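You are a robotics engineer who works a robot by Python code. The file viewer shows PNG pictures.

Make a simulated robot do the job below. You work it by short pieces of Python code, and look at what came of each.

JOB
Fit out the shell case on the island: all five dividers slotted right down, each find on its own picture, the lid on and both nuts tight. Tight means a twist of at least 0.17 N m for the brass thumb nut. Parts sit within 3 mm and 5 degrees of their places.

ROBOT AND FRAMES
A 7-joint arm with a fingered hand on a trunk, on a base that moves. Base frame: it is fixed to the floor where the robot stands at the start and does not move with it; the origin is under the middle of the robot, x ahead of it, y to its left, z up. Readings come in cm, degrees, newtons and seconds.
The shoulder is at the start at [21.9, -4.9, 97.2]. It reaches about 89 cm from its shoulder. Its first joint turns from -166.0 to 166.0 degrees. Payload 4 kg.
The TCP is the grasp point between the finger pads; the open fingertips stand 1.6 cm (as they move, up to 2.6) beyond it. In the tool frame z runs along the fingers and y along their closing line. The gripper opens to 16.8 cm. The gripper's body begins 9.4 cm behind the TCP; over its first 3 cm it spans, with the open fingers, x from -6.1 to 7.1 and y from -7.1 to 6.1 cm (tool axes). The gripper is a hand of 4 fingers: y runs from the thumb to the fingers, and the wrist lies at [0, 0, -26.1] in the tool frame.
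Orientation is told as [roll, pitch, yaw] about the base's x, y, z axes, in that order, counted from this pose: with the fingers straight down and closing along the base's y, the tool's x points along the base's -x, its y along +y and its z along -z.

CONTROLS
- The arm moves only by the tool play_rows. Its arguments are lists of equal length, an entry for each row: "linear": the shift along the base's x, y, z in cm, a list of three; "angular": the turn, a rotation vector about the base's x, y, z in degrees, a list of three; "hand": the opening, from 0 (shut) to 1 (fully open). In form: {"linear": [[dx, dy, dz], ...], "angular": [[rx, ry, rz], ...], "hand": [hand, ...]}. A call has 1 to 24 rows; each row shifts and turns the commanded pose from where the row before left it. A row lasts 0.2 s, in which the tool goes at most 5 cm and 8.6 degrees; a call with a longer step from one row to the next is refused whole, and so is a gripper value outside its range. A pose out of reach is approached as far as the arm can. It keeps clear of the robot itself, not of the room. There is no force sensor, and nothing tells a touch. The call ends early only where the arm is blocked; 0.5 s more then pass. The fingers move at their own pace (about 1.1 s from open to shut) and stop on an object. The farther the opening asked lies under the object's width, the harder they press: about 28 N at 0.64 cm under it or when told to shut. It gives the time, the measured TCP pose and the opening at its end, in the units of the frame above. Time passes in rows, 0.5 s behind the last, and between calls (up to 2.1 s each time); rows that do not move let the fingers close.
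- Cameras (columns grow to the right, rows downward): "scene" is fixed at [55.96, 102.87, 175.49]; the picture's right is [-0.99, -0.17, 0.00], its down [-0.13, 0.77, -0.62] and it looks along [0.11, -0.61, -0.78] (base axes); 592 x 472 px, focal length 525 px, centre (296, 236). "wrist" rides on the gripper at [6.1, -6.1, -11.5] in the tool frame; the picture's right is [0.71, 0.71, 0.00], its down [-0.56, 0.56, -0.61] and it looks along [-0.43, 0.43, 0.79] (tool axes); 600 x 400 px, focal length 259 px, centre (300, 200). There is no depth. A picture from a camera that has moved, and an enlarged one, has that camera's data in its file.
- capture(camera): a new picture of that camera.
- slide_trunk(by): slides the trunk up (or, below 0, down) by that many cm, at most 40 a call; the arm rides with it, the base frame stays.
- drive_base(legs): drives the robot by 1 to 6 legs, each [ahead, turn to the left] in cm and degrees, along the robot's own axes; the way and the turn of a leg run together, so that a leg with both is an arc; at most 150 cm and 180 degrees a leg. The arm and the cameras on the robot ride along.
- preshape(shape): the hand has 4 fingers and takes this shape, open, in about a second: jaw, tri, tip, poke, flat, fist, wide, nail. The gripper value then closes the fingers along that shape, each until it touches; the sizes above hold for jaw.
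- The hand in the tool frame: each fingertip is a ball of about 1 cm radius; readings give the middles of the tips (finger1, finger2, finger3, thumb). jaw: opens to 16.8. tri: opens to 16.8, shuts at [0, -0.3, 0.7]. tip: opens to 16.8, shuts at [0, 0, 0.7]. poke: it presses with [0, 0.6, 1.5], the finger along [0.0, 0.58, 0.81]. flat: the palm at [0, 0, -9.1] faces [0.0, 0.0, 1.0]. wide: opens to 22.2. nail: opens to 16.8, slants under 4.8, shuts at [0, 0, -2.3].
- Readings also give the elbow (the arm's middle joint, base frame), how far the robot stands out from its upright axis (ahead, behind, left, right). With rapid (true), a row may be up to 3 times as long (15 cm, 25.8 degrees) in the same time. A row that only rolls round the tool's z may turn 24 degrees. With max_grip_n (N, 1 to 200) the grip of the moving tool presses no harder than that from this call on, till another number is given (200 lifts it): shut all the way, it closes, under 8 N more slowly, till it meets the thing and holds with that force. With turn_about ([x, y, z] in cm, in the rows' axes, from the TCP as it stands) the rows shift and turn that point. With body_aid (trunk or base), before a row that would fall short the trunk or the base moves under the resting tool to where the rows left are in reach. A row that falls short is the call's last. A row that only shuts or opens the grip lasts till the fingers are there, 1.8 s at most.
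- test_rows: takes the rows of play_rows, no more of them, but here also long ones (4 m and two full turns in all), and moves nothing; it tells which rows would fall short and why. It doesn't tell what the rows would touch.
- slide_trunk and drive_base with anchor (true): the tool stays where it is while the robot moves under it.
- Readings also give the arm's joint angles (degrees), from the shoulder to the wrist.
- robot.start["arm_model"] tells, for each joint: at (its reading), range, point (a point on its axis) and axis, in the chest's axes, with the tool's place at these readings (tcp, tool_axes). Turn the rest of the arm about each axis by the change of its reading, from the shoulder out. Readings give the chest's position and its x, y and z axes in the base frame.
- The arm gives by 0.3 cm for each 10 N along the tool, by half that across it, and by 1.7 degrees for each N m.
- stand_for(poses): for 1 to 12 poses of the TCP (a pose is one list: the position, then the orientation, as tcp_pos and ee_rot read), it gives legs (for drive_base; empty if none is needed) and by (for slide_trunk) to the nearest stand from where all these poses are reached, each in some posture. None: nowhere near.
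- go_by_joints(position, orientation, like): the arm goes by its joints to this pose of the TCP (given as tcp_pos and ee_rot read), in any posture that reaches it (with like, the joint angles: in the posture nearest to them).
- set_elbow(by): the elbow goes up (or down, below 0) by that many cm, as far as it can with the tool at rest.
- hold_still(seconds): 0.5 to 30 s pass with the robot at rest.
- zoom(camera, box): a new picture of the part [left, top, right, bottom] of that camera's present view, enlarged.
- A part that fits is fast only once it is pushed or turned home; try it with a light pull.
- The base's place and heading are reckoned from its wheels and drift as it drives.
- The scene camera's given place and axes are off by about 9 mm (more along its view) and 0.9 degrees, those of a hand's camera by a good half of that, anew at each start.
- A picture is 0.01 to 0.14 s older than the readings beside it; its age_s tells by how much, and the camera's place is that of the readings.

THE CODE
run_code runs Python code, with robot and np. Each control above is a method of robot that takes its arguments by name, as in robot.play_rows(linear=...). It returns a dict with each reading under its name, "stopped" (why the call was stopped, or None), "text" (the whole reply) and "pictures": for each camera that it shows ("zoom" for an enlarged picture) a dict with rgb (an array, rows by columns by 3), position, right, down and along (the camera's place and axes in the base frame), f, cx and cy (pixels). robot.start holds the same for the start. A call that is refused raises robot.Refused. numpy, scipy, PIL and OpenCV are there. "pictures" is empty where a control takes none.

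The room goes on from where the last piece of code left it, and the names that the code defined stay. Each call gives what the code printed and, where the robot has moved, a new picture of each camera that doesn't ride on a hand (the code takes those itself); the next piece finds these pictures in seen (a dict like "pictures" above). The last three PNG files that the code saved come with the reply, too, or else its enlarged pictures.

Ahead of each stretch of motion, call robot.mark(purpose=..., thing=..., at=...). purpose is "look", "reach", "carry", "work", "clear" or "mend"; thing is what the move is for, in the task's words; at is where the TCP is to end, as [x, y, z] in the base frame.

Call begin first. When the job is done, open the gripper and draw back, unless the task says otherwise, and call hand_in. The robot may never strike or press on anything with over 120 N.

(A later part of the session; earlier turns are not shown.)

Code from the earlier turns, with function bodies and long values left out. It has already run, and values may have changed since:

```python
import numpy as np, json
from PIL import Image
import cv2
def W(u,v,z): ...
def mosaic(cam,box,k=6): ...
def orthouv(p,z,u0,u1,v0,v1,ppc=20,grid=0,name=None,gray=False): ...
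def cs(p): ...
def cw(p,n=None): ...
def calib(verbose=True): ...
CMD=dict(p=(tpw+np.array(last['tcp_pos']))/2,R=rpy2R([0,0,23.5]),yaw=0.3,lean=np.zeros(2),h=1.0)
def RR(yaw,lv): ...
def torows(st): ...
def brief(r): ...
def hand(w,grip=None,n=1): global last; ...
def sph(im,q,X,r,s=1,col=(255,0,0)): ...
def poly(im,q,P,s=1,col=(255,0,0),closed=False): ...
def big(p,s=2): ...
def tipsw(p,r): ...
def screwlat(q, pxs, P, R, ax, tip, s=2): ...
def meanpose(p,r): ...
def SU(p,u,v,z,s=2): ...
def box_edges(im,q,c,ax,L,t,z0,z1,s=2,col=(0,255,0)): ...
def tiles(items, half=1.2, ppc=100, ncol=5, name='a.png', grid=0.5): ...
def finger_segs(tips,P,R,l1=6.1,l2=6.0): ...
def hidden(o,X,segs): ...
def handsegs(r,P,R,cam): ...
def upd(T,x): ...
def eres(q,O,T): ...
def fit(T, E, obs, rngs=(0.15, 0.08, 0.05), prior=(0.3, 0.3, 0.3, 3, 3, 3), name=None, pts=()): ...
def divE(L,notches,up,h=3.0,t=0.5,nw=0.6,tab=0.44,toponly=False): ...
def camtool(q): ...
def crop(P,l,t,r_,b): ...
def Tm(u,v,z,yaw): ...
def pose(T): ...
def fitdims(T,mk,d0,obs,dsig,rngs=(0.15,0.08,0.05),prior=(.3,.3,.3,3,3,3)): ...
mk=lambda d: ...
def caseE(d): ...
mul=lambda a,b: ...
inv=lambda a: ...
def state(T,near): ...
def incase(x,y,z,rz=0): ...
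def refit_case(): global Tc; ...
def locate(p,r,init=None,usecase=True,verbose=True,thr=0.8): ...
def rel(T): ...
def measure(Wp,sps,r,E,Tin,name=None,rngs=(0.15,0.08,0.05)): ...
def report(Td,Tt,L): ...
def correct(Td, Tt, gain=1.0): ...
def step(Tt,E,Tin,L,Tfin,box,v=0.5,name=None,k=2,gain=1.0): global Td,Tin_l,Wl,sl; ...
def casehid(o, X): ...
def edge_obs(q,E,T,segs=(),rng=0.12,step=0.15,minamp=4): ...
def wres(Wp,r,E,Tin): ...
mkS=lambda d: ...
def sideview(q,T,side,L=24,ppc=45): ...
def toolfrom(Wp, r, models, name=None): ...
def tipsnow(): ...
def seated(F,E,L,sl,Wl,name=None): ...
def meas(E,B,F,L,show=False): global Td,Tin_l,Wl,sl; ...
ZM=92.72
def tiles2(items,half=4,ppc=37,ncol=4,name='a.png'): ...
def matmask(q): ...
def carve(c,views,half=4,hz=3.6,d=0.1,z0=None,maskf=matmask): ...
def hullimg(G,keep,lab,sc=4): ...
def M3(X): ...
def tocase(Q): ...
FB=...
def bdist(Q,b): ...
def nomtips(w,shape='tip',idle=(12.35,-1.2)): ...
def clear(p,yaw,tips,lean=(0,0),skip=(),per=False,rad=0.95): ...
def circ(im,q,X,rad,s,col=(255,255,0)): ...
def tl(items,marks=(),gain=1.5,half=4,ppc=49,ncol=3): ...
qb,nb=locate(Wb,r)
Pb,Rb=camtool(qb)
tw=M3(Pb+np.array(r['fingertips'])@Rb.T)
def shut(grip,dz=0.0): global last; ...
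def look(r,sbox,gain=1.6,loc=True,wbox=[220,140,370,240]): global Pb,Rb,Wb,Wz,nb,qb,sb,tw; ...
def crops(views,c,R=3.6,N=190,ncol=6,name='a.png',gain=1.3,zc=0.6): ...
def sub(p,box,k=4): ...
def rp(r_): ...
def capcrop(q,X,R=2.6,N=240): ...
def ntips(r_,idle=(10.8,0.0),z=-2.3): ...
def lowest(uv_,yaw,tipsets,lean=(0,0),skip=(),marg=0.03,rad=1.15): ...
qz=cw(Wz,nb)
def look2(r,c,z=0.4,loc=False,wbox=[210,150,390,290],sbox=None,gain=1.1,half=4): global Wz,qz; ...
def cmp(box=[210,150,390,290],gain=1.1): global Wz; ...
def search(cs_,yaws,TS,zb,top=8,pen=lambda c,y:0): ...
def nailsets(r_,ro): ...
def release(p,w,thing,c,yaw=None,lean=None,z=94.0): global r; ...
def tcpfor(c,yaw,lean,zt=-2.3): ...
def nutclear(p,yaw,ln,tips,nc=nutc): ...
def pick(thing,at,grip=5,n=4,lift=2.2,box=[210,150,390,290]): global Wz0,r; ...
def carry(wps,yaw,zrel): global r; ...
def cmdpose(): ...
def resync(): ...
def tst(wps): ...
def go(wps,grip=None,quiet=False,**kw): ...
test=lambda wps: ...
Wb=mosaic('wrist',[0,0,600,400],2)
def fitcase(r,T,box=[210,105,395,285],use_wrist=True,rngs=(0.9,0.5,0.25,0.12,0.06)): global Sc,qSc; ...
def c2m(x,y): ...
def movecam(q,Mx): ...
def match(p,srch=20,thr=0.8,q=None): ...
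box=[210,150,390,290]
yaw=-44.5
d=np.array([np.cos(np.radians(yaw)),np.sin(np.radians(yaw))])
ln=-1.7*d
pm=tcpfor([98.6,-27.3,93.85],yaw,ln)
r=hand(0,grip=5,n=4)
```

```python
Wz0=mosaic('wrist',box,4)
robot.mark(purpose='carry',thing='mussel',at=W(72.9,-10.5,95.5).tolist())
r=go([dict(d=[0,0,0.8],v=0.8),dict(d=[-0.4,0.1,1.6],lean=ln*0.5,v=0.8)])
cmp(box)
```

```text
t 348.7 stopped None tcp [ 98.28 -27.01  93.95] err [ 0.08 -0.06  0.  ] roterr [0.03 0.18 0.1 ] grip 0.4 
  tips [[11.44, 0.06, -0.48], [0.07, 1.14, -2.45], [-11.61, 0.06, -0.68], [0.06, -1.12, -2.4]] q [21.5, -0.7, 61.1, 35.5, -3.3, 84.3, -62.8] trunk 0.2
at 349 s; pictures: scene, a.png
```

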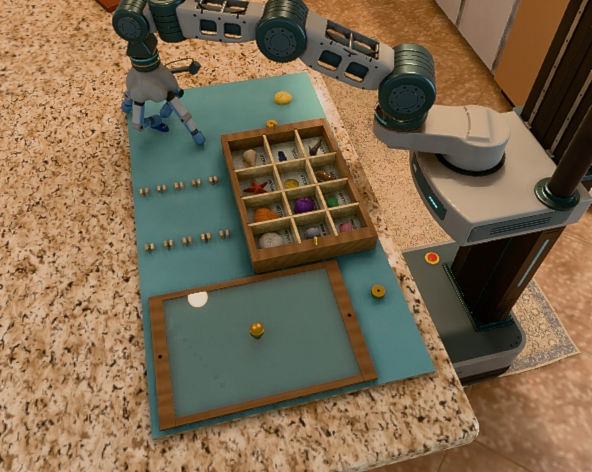

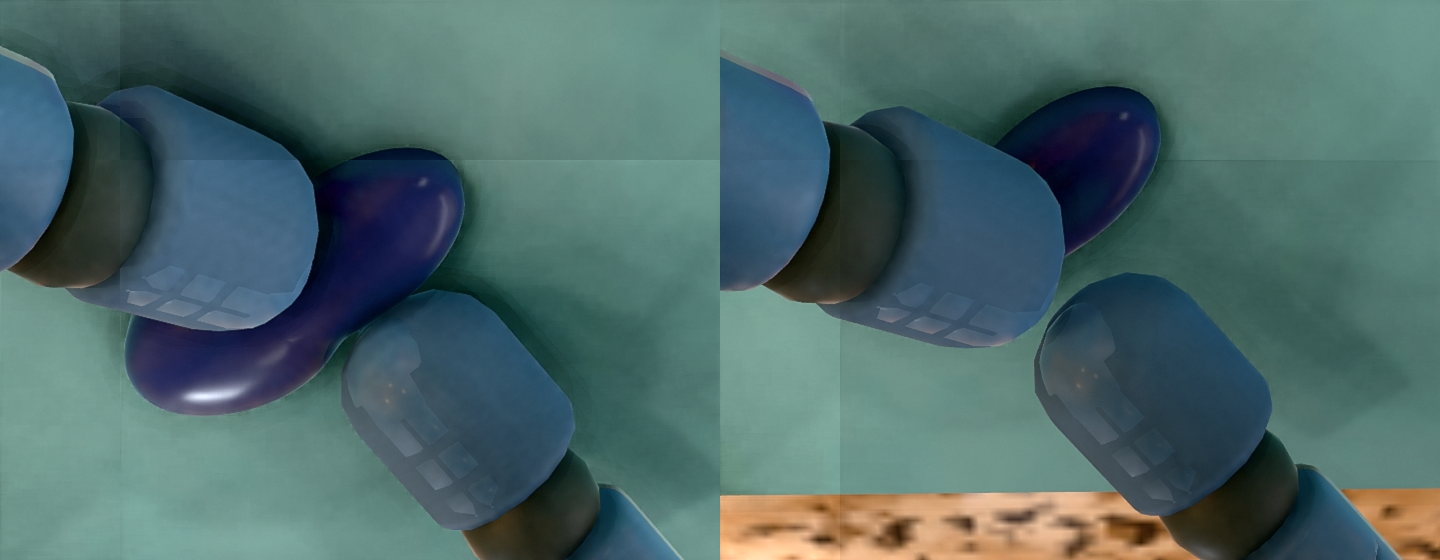

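```python
robot.mark(purpose='mend',thing='mussel',at=W(98.2,-26.9,94.7).tolist())
r=go([dict(p=[97.7,-26.7,97.2],lean=(0,0),v=1.8)])
r=robot.preshape(shape='tip'); CMD['h']=1.0; last=r; brief(r)
r=go([dict(p=[97.9,-26.8,96.6],w=3.2,t=5),dict(p=[98.1,-26.9,96.1],t=2)],grip=200)
look2(r,(98.8,-27.3),z=0.3,half=4,wbox=[210,130,390,270])
```

```text
t 349.6 stopped None tcp [ 97.69 -26.76  97.3 ] err [-0.01 -0.06  0.1 ] roterr [0.  0.  0.2] grip 0.02 
  tips [[11.27, 0.04, -0.34], [-0.03, 0.83, -2.28], [-11.19, -0.04, -0.29], [0.0, -0.64, -2.3]] q [21.6, -1.7, 55.7, 38.9, 0.8, 85.4, -65.9] trunk 0.2
t 350.5 stopped None tcp [ 97.68 -26.72  97.26] err [-0.02 -0.02  0.06] roterr [-0.07  0.07  0.3 ] grip 16.39 
  tips [[12.39, -0.05, -1.24], [-0.07, 8.55, 0.83], [-12.3, -0.04, -1.16], [-0.05, -9.12, 0.62]] q [21.6, -1.8, 55.7, 38.9, 1.2, 85.4, -66.3] trunk 0.2
t 352.8 stopped None tcp [ 98.03 -26.98  96.16] err [-0.07 -0.08  0.06] roterr [-0.07  0.07  0.2 ] grip 3.61 
  tips [[12.4, -0.02, -1.27], [0.01, 2.84, 0.69], [-12.39, -0.01, -1.32], [-0.05, -2.65, 0.7]] q [21.6, -1.6, 58.2, 36.5, 1.2, 85.3, -66.3] trunk 0.2
tcp [ 98.14 -26.89  96.28] -cmd [0.04 0.01 0.18] tips [[89.26, -18.24, 97.55], [100.12, -24.85, 95.58], [107.01, -35.55, 97.59], [96.33, -28.82, 95.58]]
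at 353 s; pictures: scene, a.png
```

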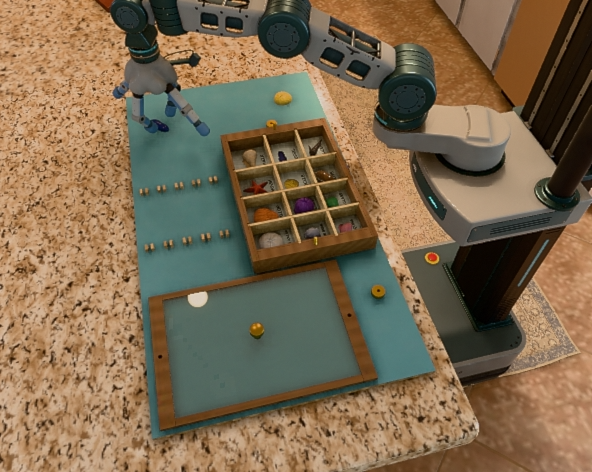

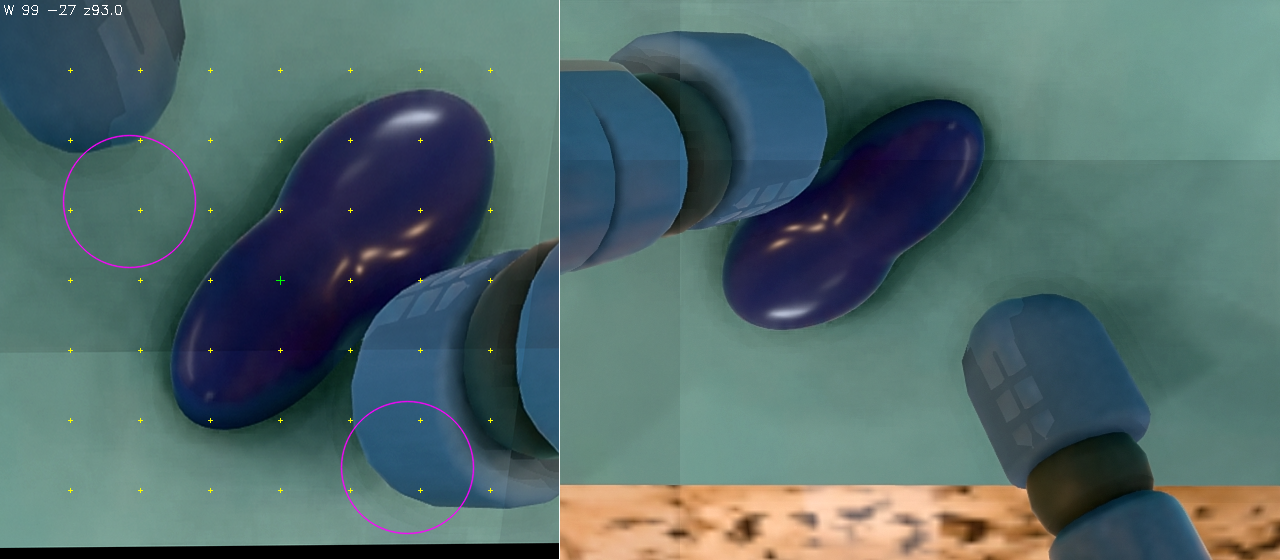

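```python
robot.mark(purpose='mend',thing='mussel',at=W(91.3,-39.7,94.68).tolist())
r=go([dict(p=[98.55,-27.35,95.4],yaw=-43.5,v=1.0),dict(p=[98.55,-27.35,94.68],v=0.7)])
r=hand(1.25,grip=3,n=3)
Wz0=mosaic('wrist',box,4)
r=go([dict(p=[96.4,-30.8,94.68],yaw=-57,v=1.0)])
cmp(box)
```

```text
t 353.7 stopped None tcp [ 98.6  -27.42  94.66] err [ 0.05 -0.07 -0.02] roterr [-0.07  0.07  0.2 ] grip 3.16 
  tips [[12.53, -0.03, -1.3], [0.05, 2.54, 0.64], [-12.39, -0.01, -1.32], [0.02, -2.49, 0.72]] q [21.7, -1.5, 61.1, 34.1, 1.1, 84.9, -67.5] trunk 0.2
t 355.4 stopped None tcp [ 98.51 -27.33  94.85] err [-0.04  0.02  0.17] roterr [-0.07  0.07  0.2 ] grip 1.42 
  tips [[11.48, 0.03, -0.52], [-0.01, 1.47, 0.56], [-11.41, -0.02, -0.51], [-0.03, -1.38, 0.6]] q [21.7, -1.5, 61.0, 34.1, 1.1, 85.0, -67.5] trunk 0.2
t 357.1 stopped None tcp [ 96.53 -30.67  94.74] err [0.13 0.13 0.06] roterr [-0.03 -0.14  0.3 ] grip 1.41 
  tips [[11.71, -0.07, -0.59], [-0.01, 1.47, 0.56], [-11.2, 0.06, -0.23], [0.03, -1.27, 0.57]] q [22.6, 1.6, 57.2, 41.2, 0.0, 81.6, -57.2] trunk 0.2
at 357 s; pictures: scene, a.png
```

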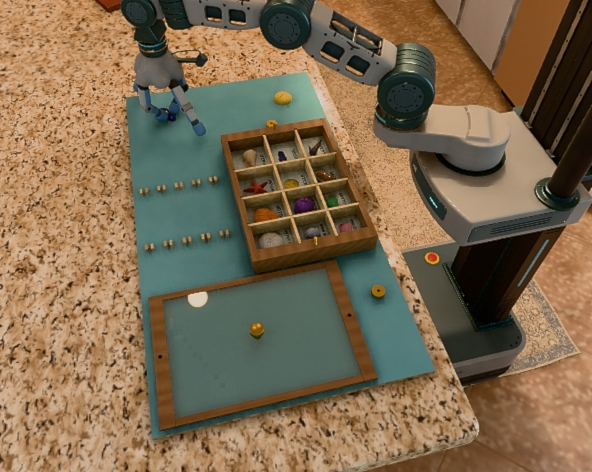

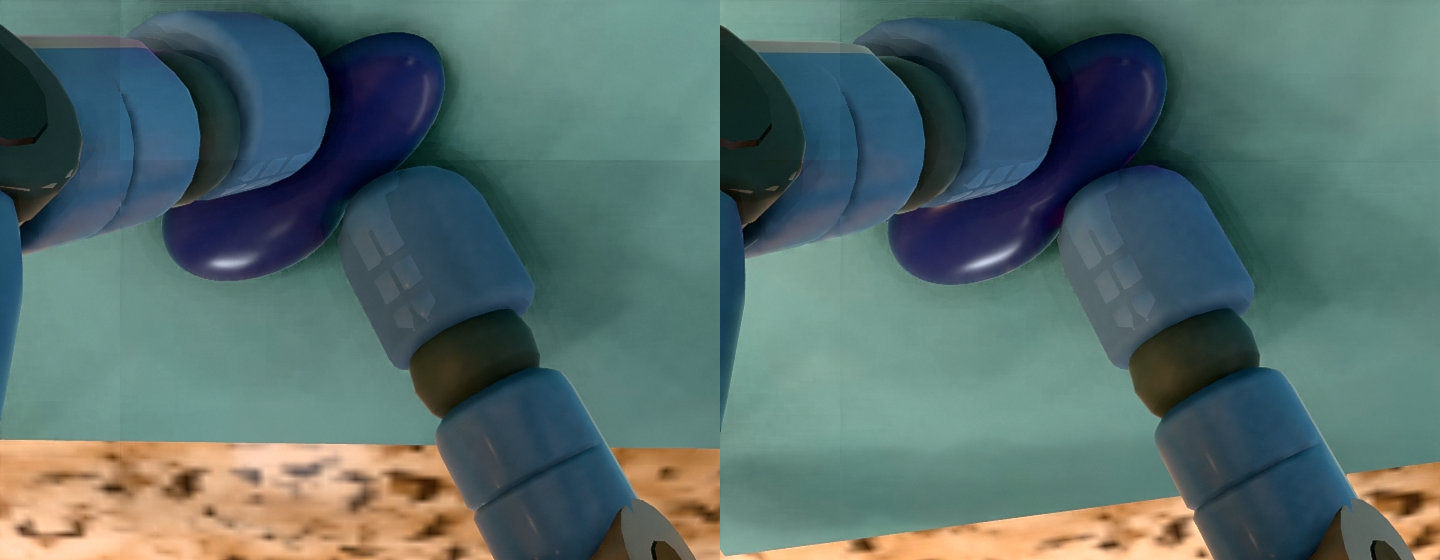

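```python
r=go([dict(p=[92.2,-37.3,94.68],yaw=-84,v=1.3),dict(p=[91.3,-39.3,94.68],yaw=-90,v=0.9)])
look2(r,(91.3,-40.3),z=0.2,half=4,wbox=[210,150,390,290])
```

```text
t 359.6 stopped None tcp [ 91.41 -39.36  94.93] err [ 0.11 -0.06  0.25] roterr [ 0.1 -0.1  0.3] grip 1.14 
  tips [[11.83, -0.02, -0.73], [0.03, 1.45, 0.64], [-11.65, -0.04, -0.67], [-0.01, -1.42, 0.66]] q [25.4, 9.0, 55.6, 43.8, -1.0, 80.6, -33.3] trunk 0.2
tcp [ 91.39 -39.25  94.79] -cmd [0.09 0.05 0.11] tips [[91.31, -27.42, 95.55], [92.84, -39.21, 94.16], [91.41, -50.9, 95.44], [89.97, -39.26, 94.13]]
at 360 s; pictures: scene, a.png
```

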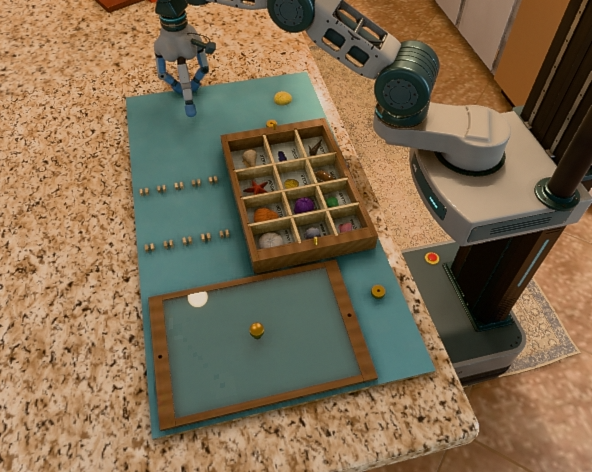

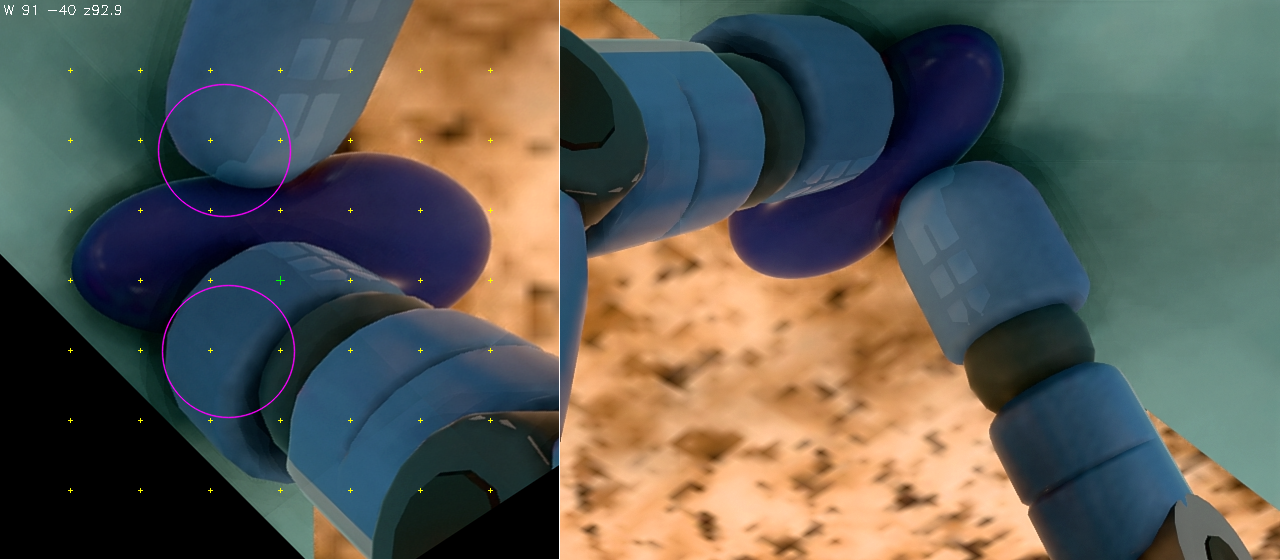

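```python
robot.mark(purpose='reach',thing='mussel',at=W(91.42,-41.62,93.8).tolist())
r=hand(3.4,grip=20,n=1)
r=go([dict(p=[91.42,-41.62,94.75],v=1.2),dict(p=[91.42,-41.62,93.8],v=0.5)])
look2(r,(91.3,-40.6),z=0.2,half=4,wbox=[210,150,390,290])
```

```text
t 361.6 stopped None tcp [ 91.38 -39.24  94.76] err [0.08 0.06 0.08] roterr [ 0.1 -0.1  0.4] grip 3.26 
  tips [[12.44, 0.01, -1.3], [0.0, 2.62, 0.77], [-12.35, 0.01, -1.16], [0.0, -2.56, 0.71]] q [25.3, 9.2, 55.2, 44.6, -0.8, 80.2, -33.6] trunk 0.2
t 362.8 stopped None tcp [ 91.36 -41.52  93.83] err [-0.06  0.1   0.03] roterr [ 0.1 -0.1  0.4] grip 3.26 
  tips [[12.44, 0.01, -1.3], [0.0, 2.62, 0.77], [-12.35, 0.01, -1.16], [0.0, -2.56, 0.71]] q [28.7, 6.9, 62.0, 34.1, -1.3, 83.9, -34.2] trunk 0.2
tcp [ 91.29 -41.59  93.74] -cmd [-0.13  0.03 -0.06] tips [[91.2, -29.15, 95.08], [93.91, -41.56, 92.97], [91.4, -53.94, 94.85], [88.73, -41.61, 93.03]]
at 363 s; pictures: scene, a.png
```

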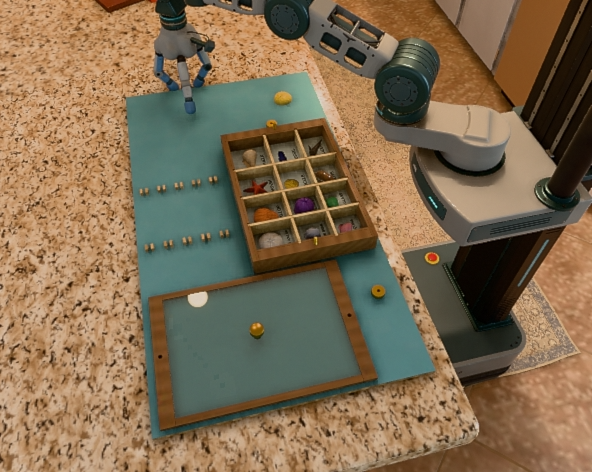

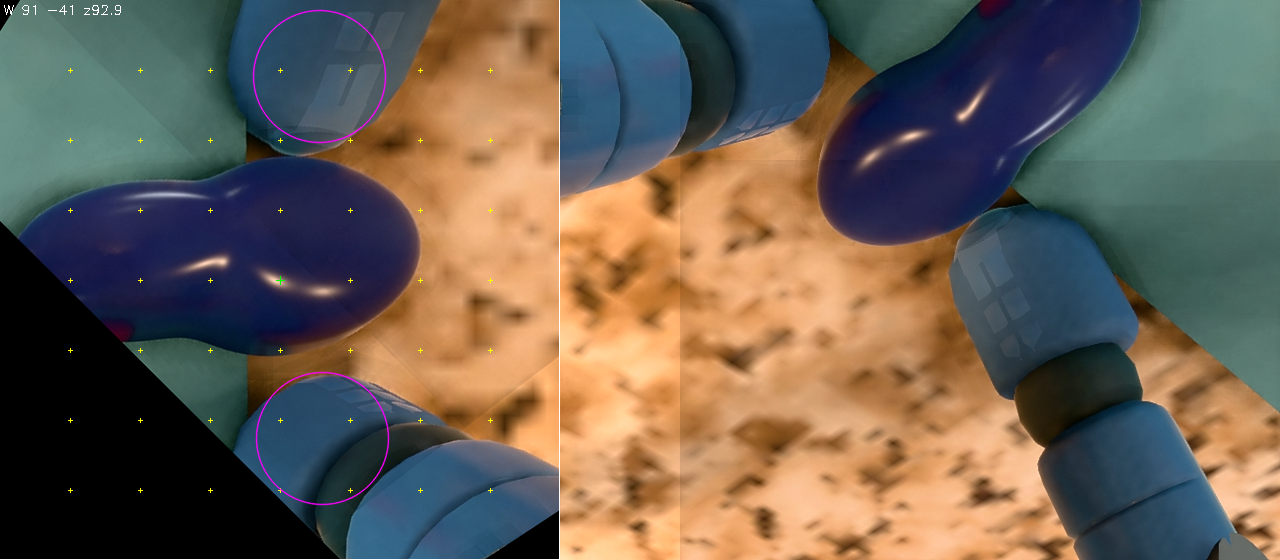

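```python
r=hand(0,grip=5,n=4)
box=[210,110,400,280]
Wz0=mosaic('wrist',box,4)
robot.mark(purpose='carry',thing='mussel',at=W(72.9,-10.9,97.2).tolist())
r=go([dict(d=[0,0,1.8],v=0.6)])
cmp(box)
```

```text
t 364.1 stopped None tcp [ 91.35 -41.5   93.84] err [-0.07  0.12  0.04] roterr [ 0.1 -0.1  0.4] grip 1.84 
  tips [[11.28, 0.06, -0.45], [0.0, 1.99, 0.7], [-11.28, 0.05, -0.39], [-0.04, -1.95, 0.74]] q [28.6, 6.9, 61.8, 34.5, -1.2, 83.7, -34.3] trunk 0.2
t 365.3 stopped None tcp [ 91.54 -41.64  95.61] err [ 0.12 -0.02  0.01] roterr [ 0.1 -0.1  0.3] grip 1.82 
  tips [[10.17, 0.04, 0.21], [0.0, 1.99, 0.7], [-10.19, -0.05, 0.23], [-0.04, -1.95, 0.74]] q [29.8, 5.6, 62.6, 29.6, -2.8, 87.9, -32.5] trunk 0.2
at 365 s; pictures: scene, a.png
```

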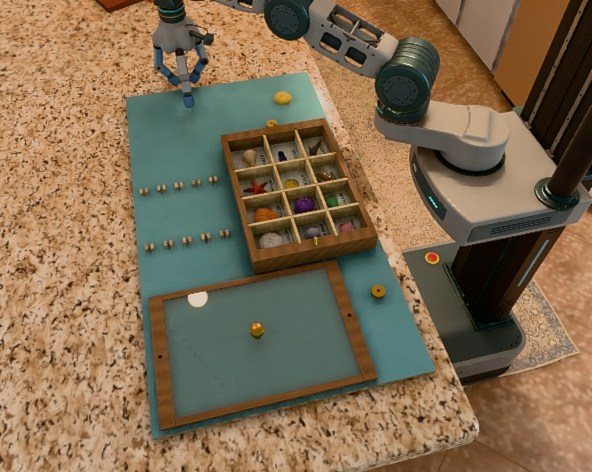

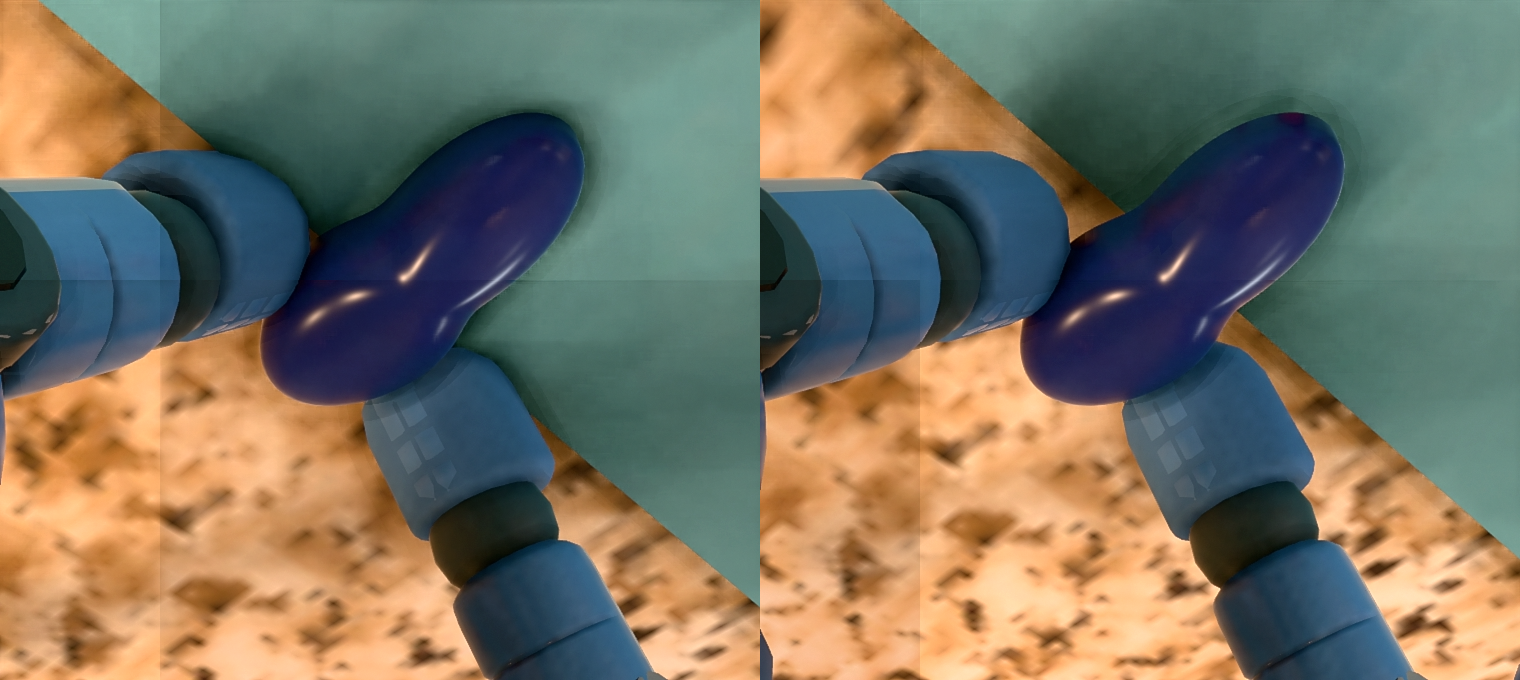

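```python
cmp(box); FB.pop('mussel')
TS=[r['fingertips'],nomtips(2.7,'tip'),nomtips(2.3,'tip',(11.4,-0.6))]
out=[]
for yaw in (-135,-128,-120,-110,-70,-60,-52,-45):
    d=-np.array([np.cos(np.radians(yaw)),np.sin(np.radians(yaw))])
    for u in (72.6,72.85,73.1,73.4):
        for v in (-12,-11.6,-11.2,-10.8):
            p=np.array([u,v]); e=tocase(np.array([*(p+3.7*d),0])); m=min(2.36-e[0],e[0]+4.255,-6.355-e[1])-0.9
            if m<0.25: continue
            z=lowest(p,yaw,TS); c=p+1.6*d; off=np.linalg.norm(c-[73.5,-10.4])
            out.append((z+0.3*off,z,yaw,u,v,np.round(c,1),round(m,2),round(off,2)))
out.sort(key=lambda o:o[0])
for o in out[:12]: print(o[1:],clear([o[3],o[4],o[1]],o[2],TS[0],per=True,rad=1.15))
```

```text
(np.float64(97.15625), -120, 72.85, -11.6, array([ 73.6, -10.2]), np.float64(0.51), np.float64(0.24)) [('L3', 0.41), ('L3', 0.28), ('wall-v', 1.62), ('L-5', 0.25)]
(np.float64(97.15625), -120, 72.85, -12, array([ 73.6, -10.6]), np.float64(0.52), np.float64(0.26)) [('L3', 0.4), ('L3', 0.29), ('wall-v', 1.98), ('L-5', 0.24)]
(np.float64(97.25), -128, 72.6, -11.6, array([ 73.6, -10.3]), np.float64(0.34), np.float64(0.1)) [('S-6', 0.95), ('wall-v', 0.7), ('wall-v', 0.94), ('L-5', 0.23)]
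(np.float64(97.125), -120, 72.85, -11.2, array([73.6, -9.8]), np.float64(0.5), np.float64(0.6)) [('L3', 0.41), ('L3', 0.26), ('wall-v', 1.25), ('L-5', 0.24)]
(np.float64(97.25), -128, 72.6, -12, array([ 73.6, -10.7]), np.float64(0.35), np.float64(0.35)) [('S-6', 0.58), ('wall-v', 0.34), ('wall-v', 1.3), ('L-5', 0.23)]
(np.float64(97.21875), -128, 72.6, -11.2, array([73.6, -9.9]), np.float64(0.33), np.float64(0.47)) [('star_in', 1.21), ('L3', 0.7), ('wall-v', 0.56), ('L-5', 0.23)]
(np.float64(97.125), -120, 72.85, -10.8, array([73.6, -9.4]), np.float64(0.49), np.float64(1.0)) [('L3', 0.42), ('L3', 0.25), ('wall-v', 0.89), ('L-5', 0.25)]
(np.float64(97.21875), -128, 72.6, -10.8, array([73.6, -9.5]), np.float64(0.32), np.float64(0.87)) [('star_in', 1.21), ('L3', 0.69), ('wall-v', 0.19), ('L-5', 0.23)]
(np.float64(97.5), -120, 73.1, -11.6, array([ 73.9, -10.2]), np.float64(0.26), np.float64(0.44)) [('L3', 0.78), ('L3', 0.24), ('wall-v', 1.78), ('L-5', 0.64)]
(np.float64(97.5), -120, 73.1, -12, array([ 73.9, -10.6]), np.float64(0.27), np.float64(0.45)) [('L3', 0.77), ('L3', 0.24), ('wall-v', 2.14), ('L-5', 0.63)]
(np.float64(97.59375), -120, 72.6, -11.6, array([ 73.4, -10.2]), np.float64(0.76), np.float64(0.21)) [('L3', 0.41), ('L3', 0.71), ('wall-v', 1.81), ('L-5', 0.24)]
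(np.float64(97.25), -52, 73.1, -11.6, array([ 72.1, -10.3]), np.float64(0.42), np.float64(1.39)) [('olive_in', 0.54), ('L3', 0.22), ('wall-v', 1.23), ('L-5', 0.67)]
at 365 s; pictures: a.png
```

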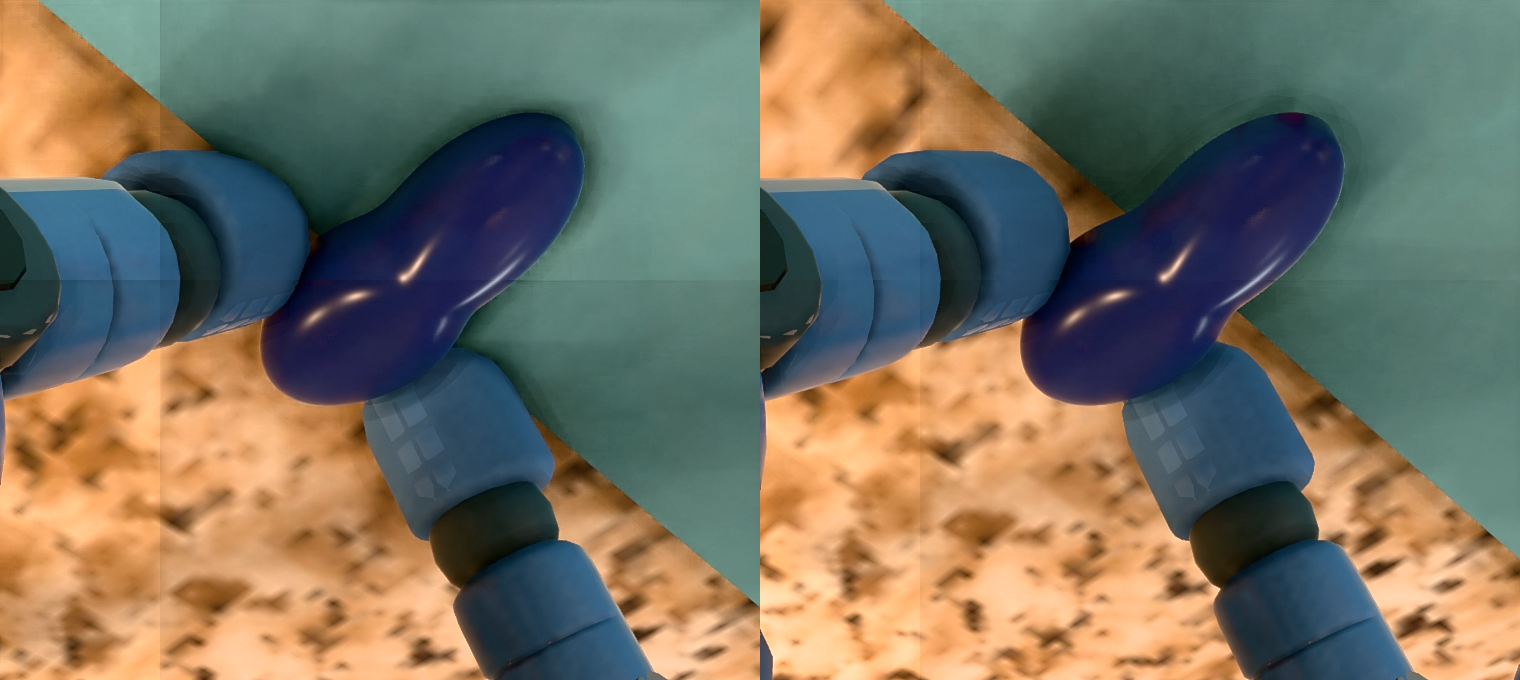

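```python
r=go([dict(p=[90,-39.3,99.5],yaw=-92,v=2.5),dict(p=[80,-21,100.8],yaw=-112),dict(p=[73.3,-11.9,100.6],yaw=-123),dict(p=[72.85,-11.7,99.2],yaw=-124,v=2)])
look(r,None,wbox=None); Image.fromarray(cv2.resize(Wb['rgb'],(1200,660))).save('w.png')
print([(z,clear(M3(Pb)*[1,1,0]+[0,0,z],-124,nomtips(2.7,'tip'),per=True,rad=1.15)) for z in (96.9,97.1)],clear(M3(Pb)*[1,1,0]+[0,0,97.0],-124,r['fingertips'],per=True,rad=1.15))
tl([('W',qb,M3(Pb)[2]-0.8,73,-11)],tw,ncol=1,half=6,ppc=45,gain=1.1)
```

```text
t 368.2 stopped None tcp [ 72.76 -11.53  99.28] err [-0.09  0.17  0.08] roterr [0.03 0.22 0.2 ] grip 1.81 
  tips [[10.17, 0.04, 0.21], [0.0, 1.99, 0.7], [-10.19, -0.05, 0.23], [-0.04, -1.95, 0.74]] q [-3.0, 25.5, -10.5, 130.9, 0.2, 59.7, 11.5] trunk 0.2
locate 26 161 [-0.07 -0.08 -0.04  0.06  0.02 -0.05] sd [0.006, 0.018, 0.006, 0.051, 0.011, 0.008]
tcp [ 72.59 -11.49  99.3 ] -cmd [-0.26  0.21  0.1 ] tips [[78.27, -3.06, 99.07], [74.25, -12.6, 98.59], [66.89, -19.94, 99.08], [70.95, -10.44, 98.56]]
[(96.9, [('S2', 2.25), ('L3', 0.26), ('wall-v', 3.11), ('L-5', -0.22)]), (97.1, [('S2', 2.36), ('L3', 0.36), ('wall-v', 3.23), ('L-5', -0.12)])] [('L3', 0.69), ('L3', 0.51), ('wall-v', 1.12), ('L-5', 0.03)]
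at 368 s; pictures: scene, w.png, a.png
```

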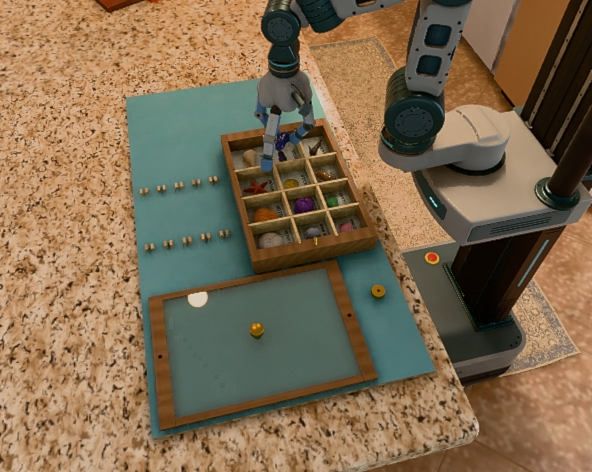

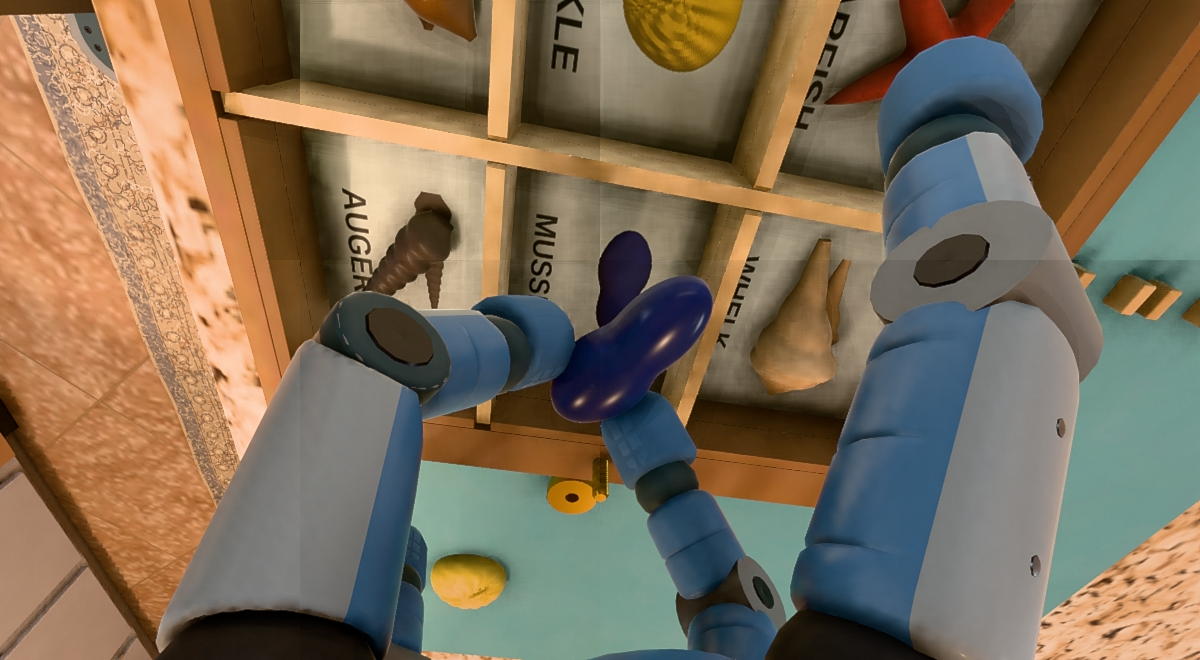

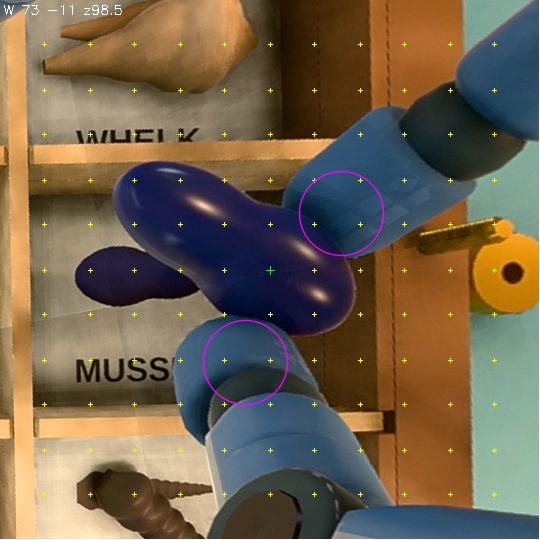

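```python
robot.mark(purpose='carry',thing='mussel',at=W(73.05,-11.8,97.0).tolist())
release([73.05,-11.8,97.0],2.7,'mussel',(73,-11),z=93.9)
```

```text
t 368.9 stopped None tcp [ 72.86 -11.69  96.92] err [-0.19  0.11 -0.08] roterr [0.08 0.3  0.2 ] grip 1.81 
  tips [[10.17, 0.04, 0.21], [0.0, 1.99, 0.7], [-10.19, -0.05, 0.23], [-0.04, -1.95, 0.74]] q [-2.8, 25.3, -7.5, 133.0, 0.1, 54.6, 11.4] trunk 0.2
t 370.2 stopped None tcp [ 72.86 -11.69  96.96] err [-0.19  0.11 -0.04] roterr [0.03 0.22 0.2 ] grip 2.7 
  tips [[12.26, -0.07, -1.04], [-0.01, 2.38, 0.71], [-12.02, 0.05, -1.02], [0.0, -2.33, 0.58]] q [-2.8, 25.3, -7.6, 133.1, 0.1, 54.6, 11.4] trunk 0.2
locate 12 144 [ 0.1   0.   -0.1   0.   -0.04  0.01] sd [0.008, 0.018, 0.014, 0.072, 0.015, 0.015]
tcp [ 72.79 -11.65  96.99] -cmd [-0.26  0.15 -0.01] tips [[79.53, -1.41, 98.01], [74.77, -12.98, 96.28], [66.18, -21.69, 98.04], [70.85, -10.36, 96.42]]
at 370 s; pictures: scene, a.png
```

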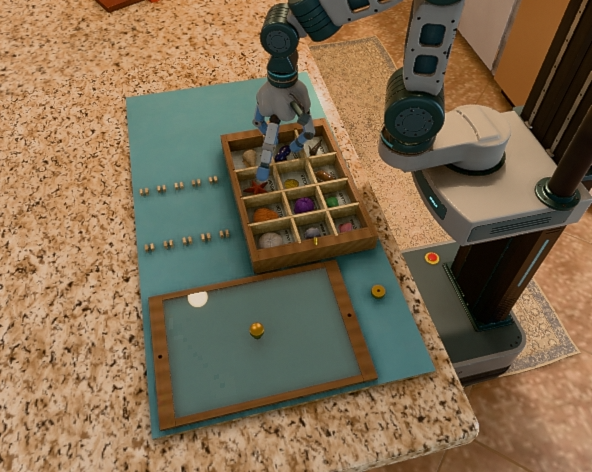

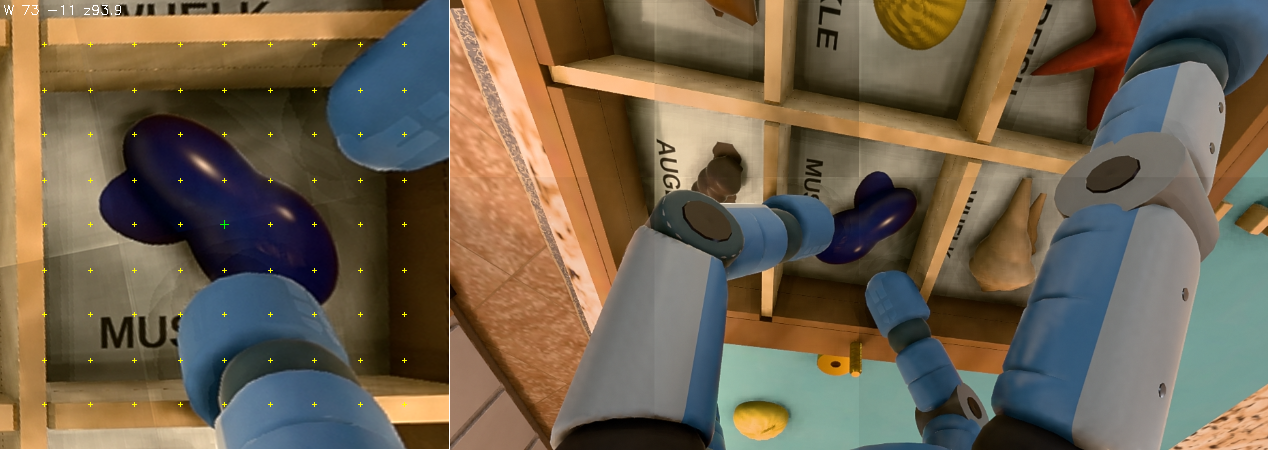

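```python
FB['mussel_in']=(71,75.5,-13.5,-8.7,94.9)
robot.mark(purpose='reach',thing='cockle',at=W(69,-30.5,94.5).tolist())
r=go([dict(p=[73.05,-11.8,100.0],v=2.0),dict(p=[71.5,-15,100.9]),dict(p=[69.3,-28,99.8],w=5.5,yaw=-133),dict(p=[69.1,-30.5,97.4],yaw=-135,v=2.5)],grip=200)
look2(r,(69,-30.5),z=0.1,half=4,wbox=[210,110,390,250])
qc1=qz
Sz=mosaic('scene',[255,78,310,118],6); qs=cs(Sz)
Image.fromarray(np.hstack([orthouv(q_,ZM+0.1,65,73,-35,-27,ppc=60,grid=1) for q_ in (qz,qs)])).save('b.png'); print(M3(qz['position']),M3(qs['position']))
```

```text
t 372.5 stopped None tcp [ 69.18 -30.53  97.39] err [ 0.08 -0.03 -0.01] roterr [-0.21 -0.07  0.4 ] grip 5.53 
  tips [[12.43, 0.01, -1.22], [0.02, 3.67, 0.6], [-12.37, 0.05, -1.18], [-0.01, -3.54, 0.7]] q [18.3, 29.4, 2.1, 121.7, 0.0, 56.0, -2.8] trunk 0.2
tcp [ 69.12 -30.47  97.42] -cmd [0.02 0.03 0.02] tips [[77.84, -21.61, 98.64], [71.75, -33.03, 96.84], [60.48, -39.33, 98.6], [66.59, -28.0, 96.71]]
[ 69.36 -21.31 109.02] [ 90.75  71.97 174.32]
at 373 s; pictures: scene, a.png, b.png
```

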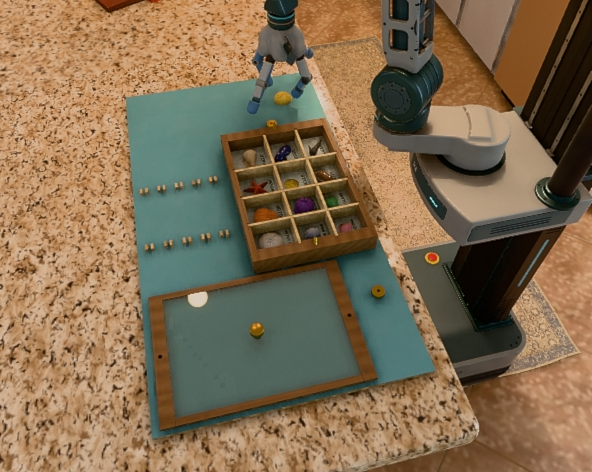

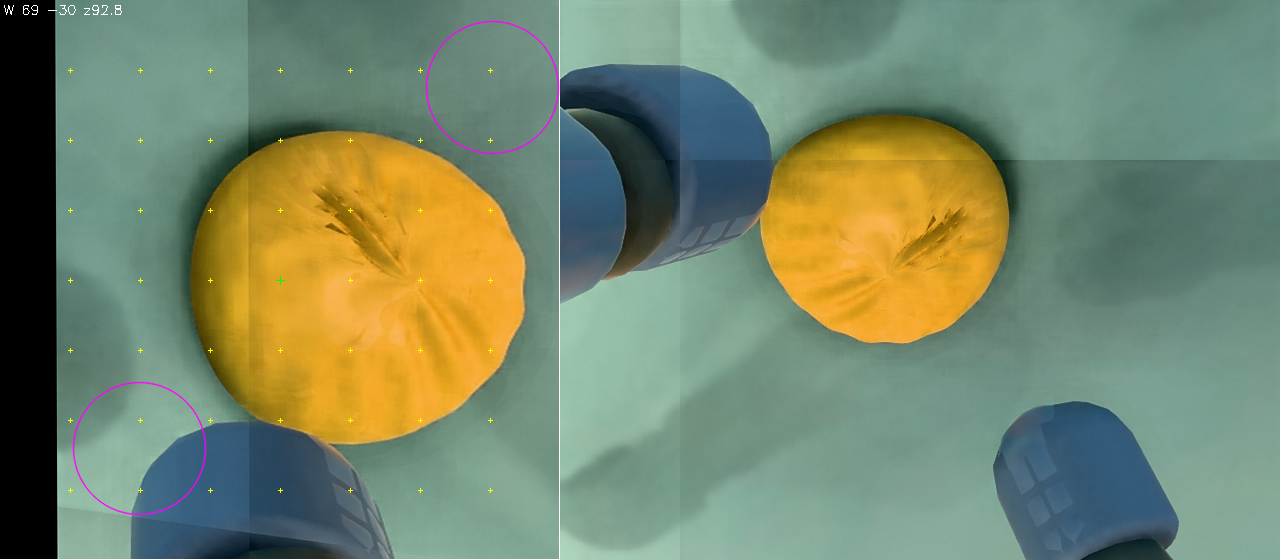

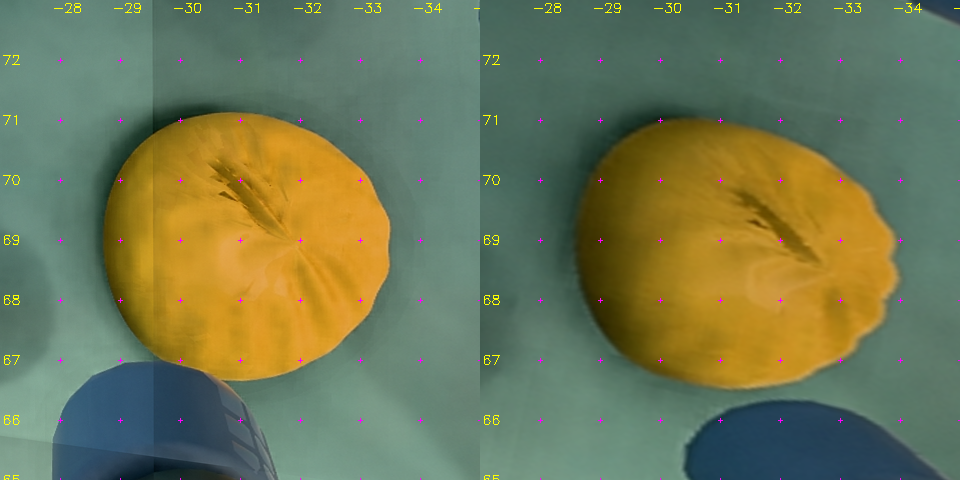

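```python
robot.mark(purpose='reach',thing='cockle',at=W(68.82,-30.92,94.48).tolist())
r=go([dict(p=[68.82,-30.92,95.8],yaw=-129,v=1.2),dict(p=[68.82,-30.92,94.48],v=0.7)])
r=hand(0,grip=4,n=4)
look2(r,(69,-31),z=0.1,half=4)
```

```text
t 373.8 stopped None tcp [ 68.84 -30.85  94.59] err [0.02 0.07 0.11] roterr [-0.06 -0.08  0.4 ] grip 5.55 
  tips [[12.43, 0.01, -1.22], [0.02, 3.67, 0.6], [-12.37, 0.05, -1.18], [-0.01, -3.54, 0.7]] q [19.6, 28.6, 5.1, 124.6, -0.1, 50.4, -8.9] trunk 0.2
t 375.1 stopped None tcp [ 68.73 -30.75  94.83] err [-0.09  0.17  0.35] roterr [0.38 0.47 0.3 ] grip 3.04 
  tips [[12.43, 0.01, -1.22], [-0.03, 2.59, 0.64], [-12.37, 0.05, -1.18], [-0.03, -2.81, 0.76]] q [19.6, 28.4, 5.3, 124.1, 0.1, 51.2, -8.9] trunk 0.2
tcp [ 68.68 -30.58  94.69] -cmd [-0.14  0.34  0.21] tips [[76.48, -20.91, 95.93], [70.67, -32.23, 94.03], [60.97, -40.26, 95.84], [66.46, -28.84, 93.95]]
at 375 s; pictures: scene, a.png
```

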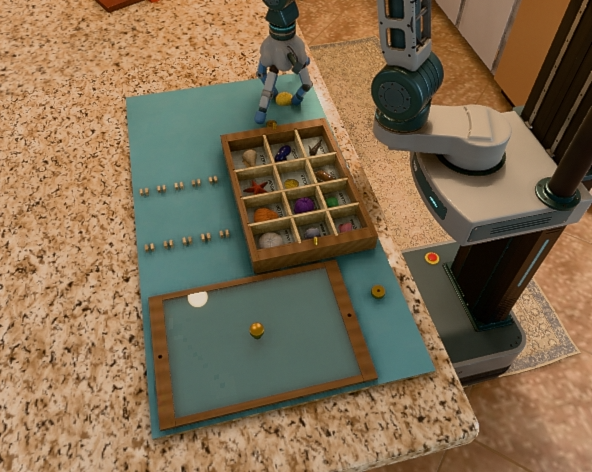

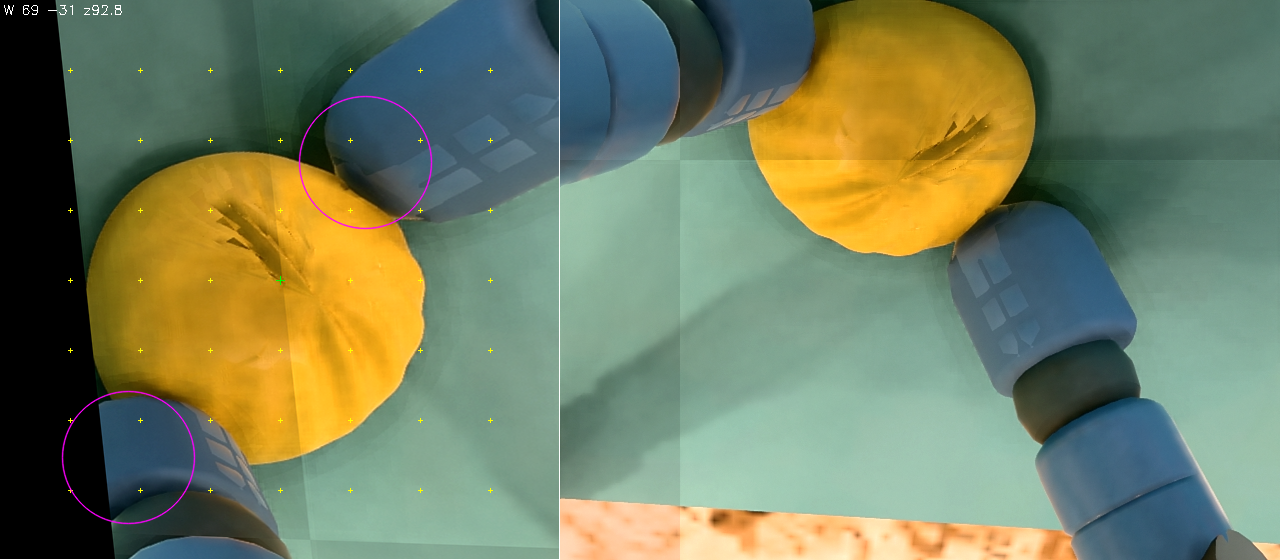

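```python
box=[210,140,390,280]
Wz0=mosaic('wrist',box,4)
robot.mark(purpose='carry',thing='cockle',at=W(72.8,-2.05,97.6).tolist())
r=go([dict(d=[0,0,0.5],t=1),dict(d=[0,0,1.6],v=0.8)])
cmp(box)
```

```text
t 376.4 stopped None tcp [ 68.95 -30.84  96.56] err [ 0.13  0.08 -0.02] roterr [-0.06 -0.08  0.2 ] grip 1.91 
  tips [[12.3, -0.03, -1.21], [0.03, 1.79, 0.62], [-12.32, 0.0, -1.18], [0.02, -1.92, 0.6]] q [19.6, 28.5, 2.7, 122.8, -0.1, 54.4, -8.8] trunk 0.2
at 377 s; pictures: scene, a.png
```

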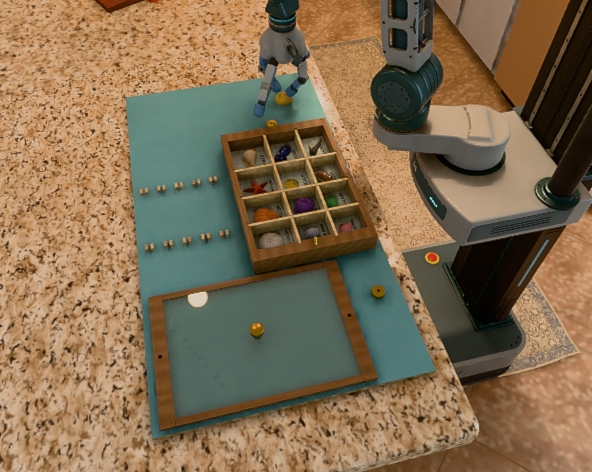

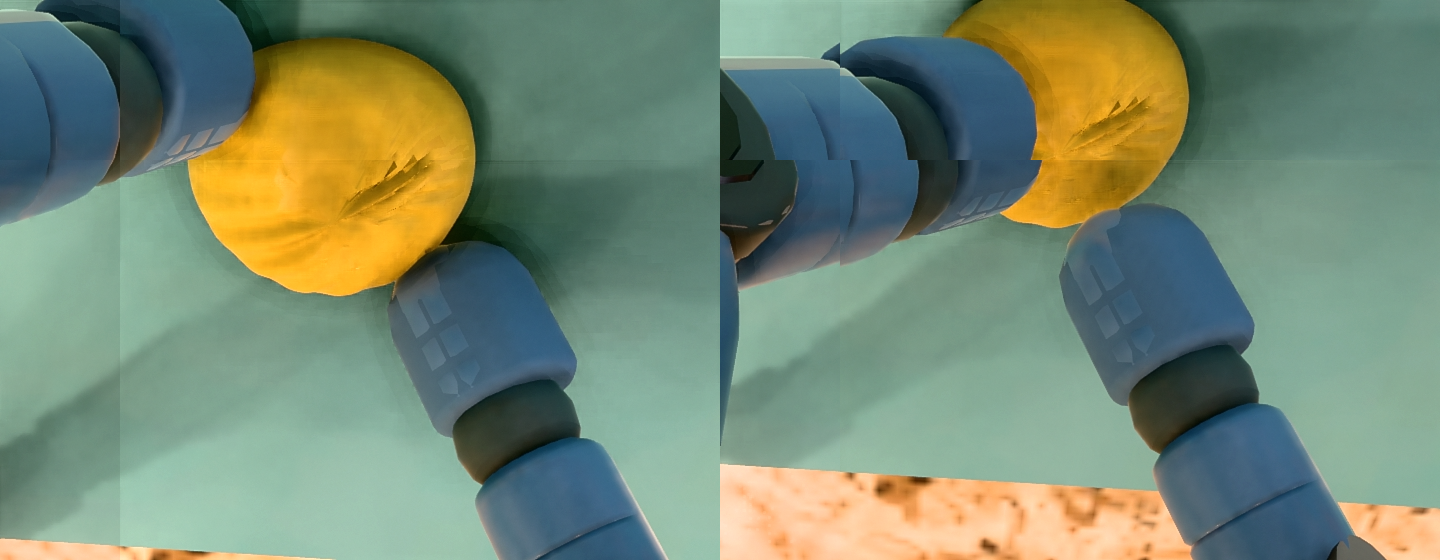

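```python
look(r,None,loc=False,wbox=None)
Wf=mosaic('wrist',[150,100,450,400],2); qf=cw(Wf)
Sz=mosaic('scene',[260,65,330,115],6); qs=cs(Sz)
Image.fromarray(np.hstack([orthouv(q_,ZM,55,73,-44,-27,ppc=36,grid=1) for q_ in (qf,qs)])).save('a.png')
```

```text
tcp [ 68.8  -30.74  96.55] -cmd [-0.02  0.18 -0.03] tips [[76.49, -21.15, 97.78], [70.21, -31.84, 95.93], [61.06, -40.33, 97.71], [67.32, -29.52, 95.95]]
at 377 s; pictures: a.png
```

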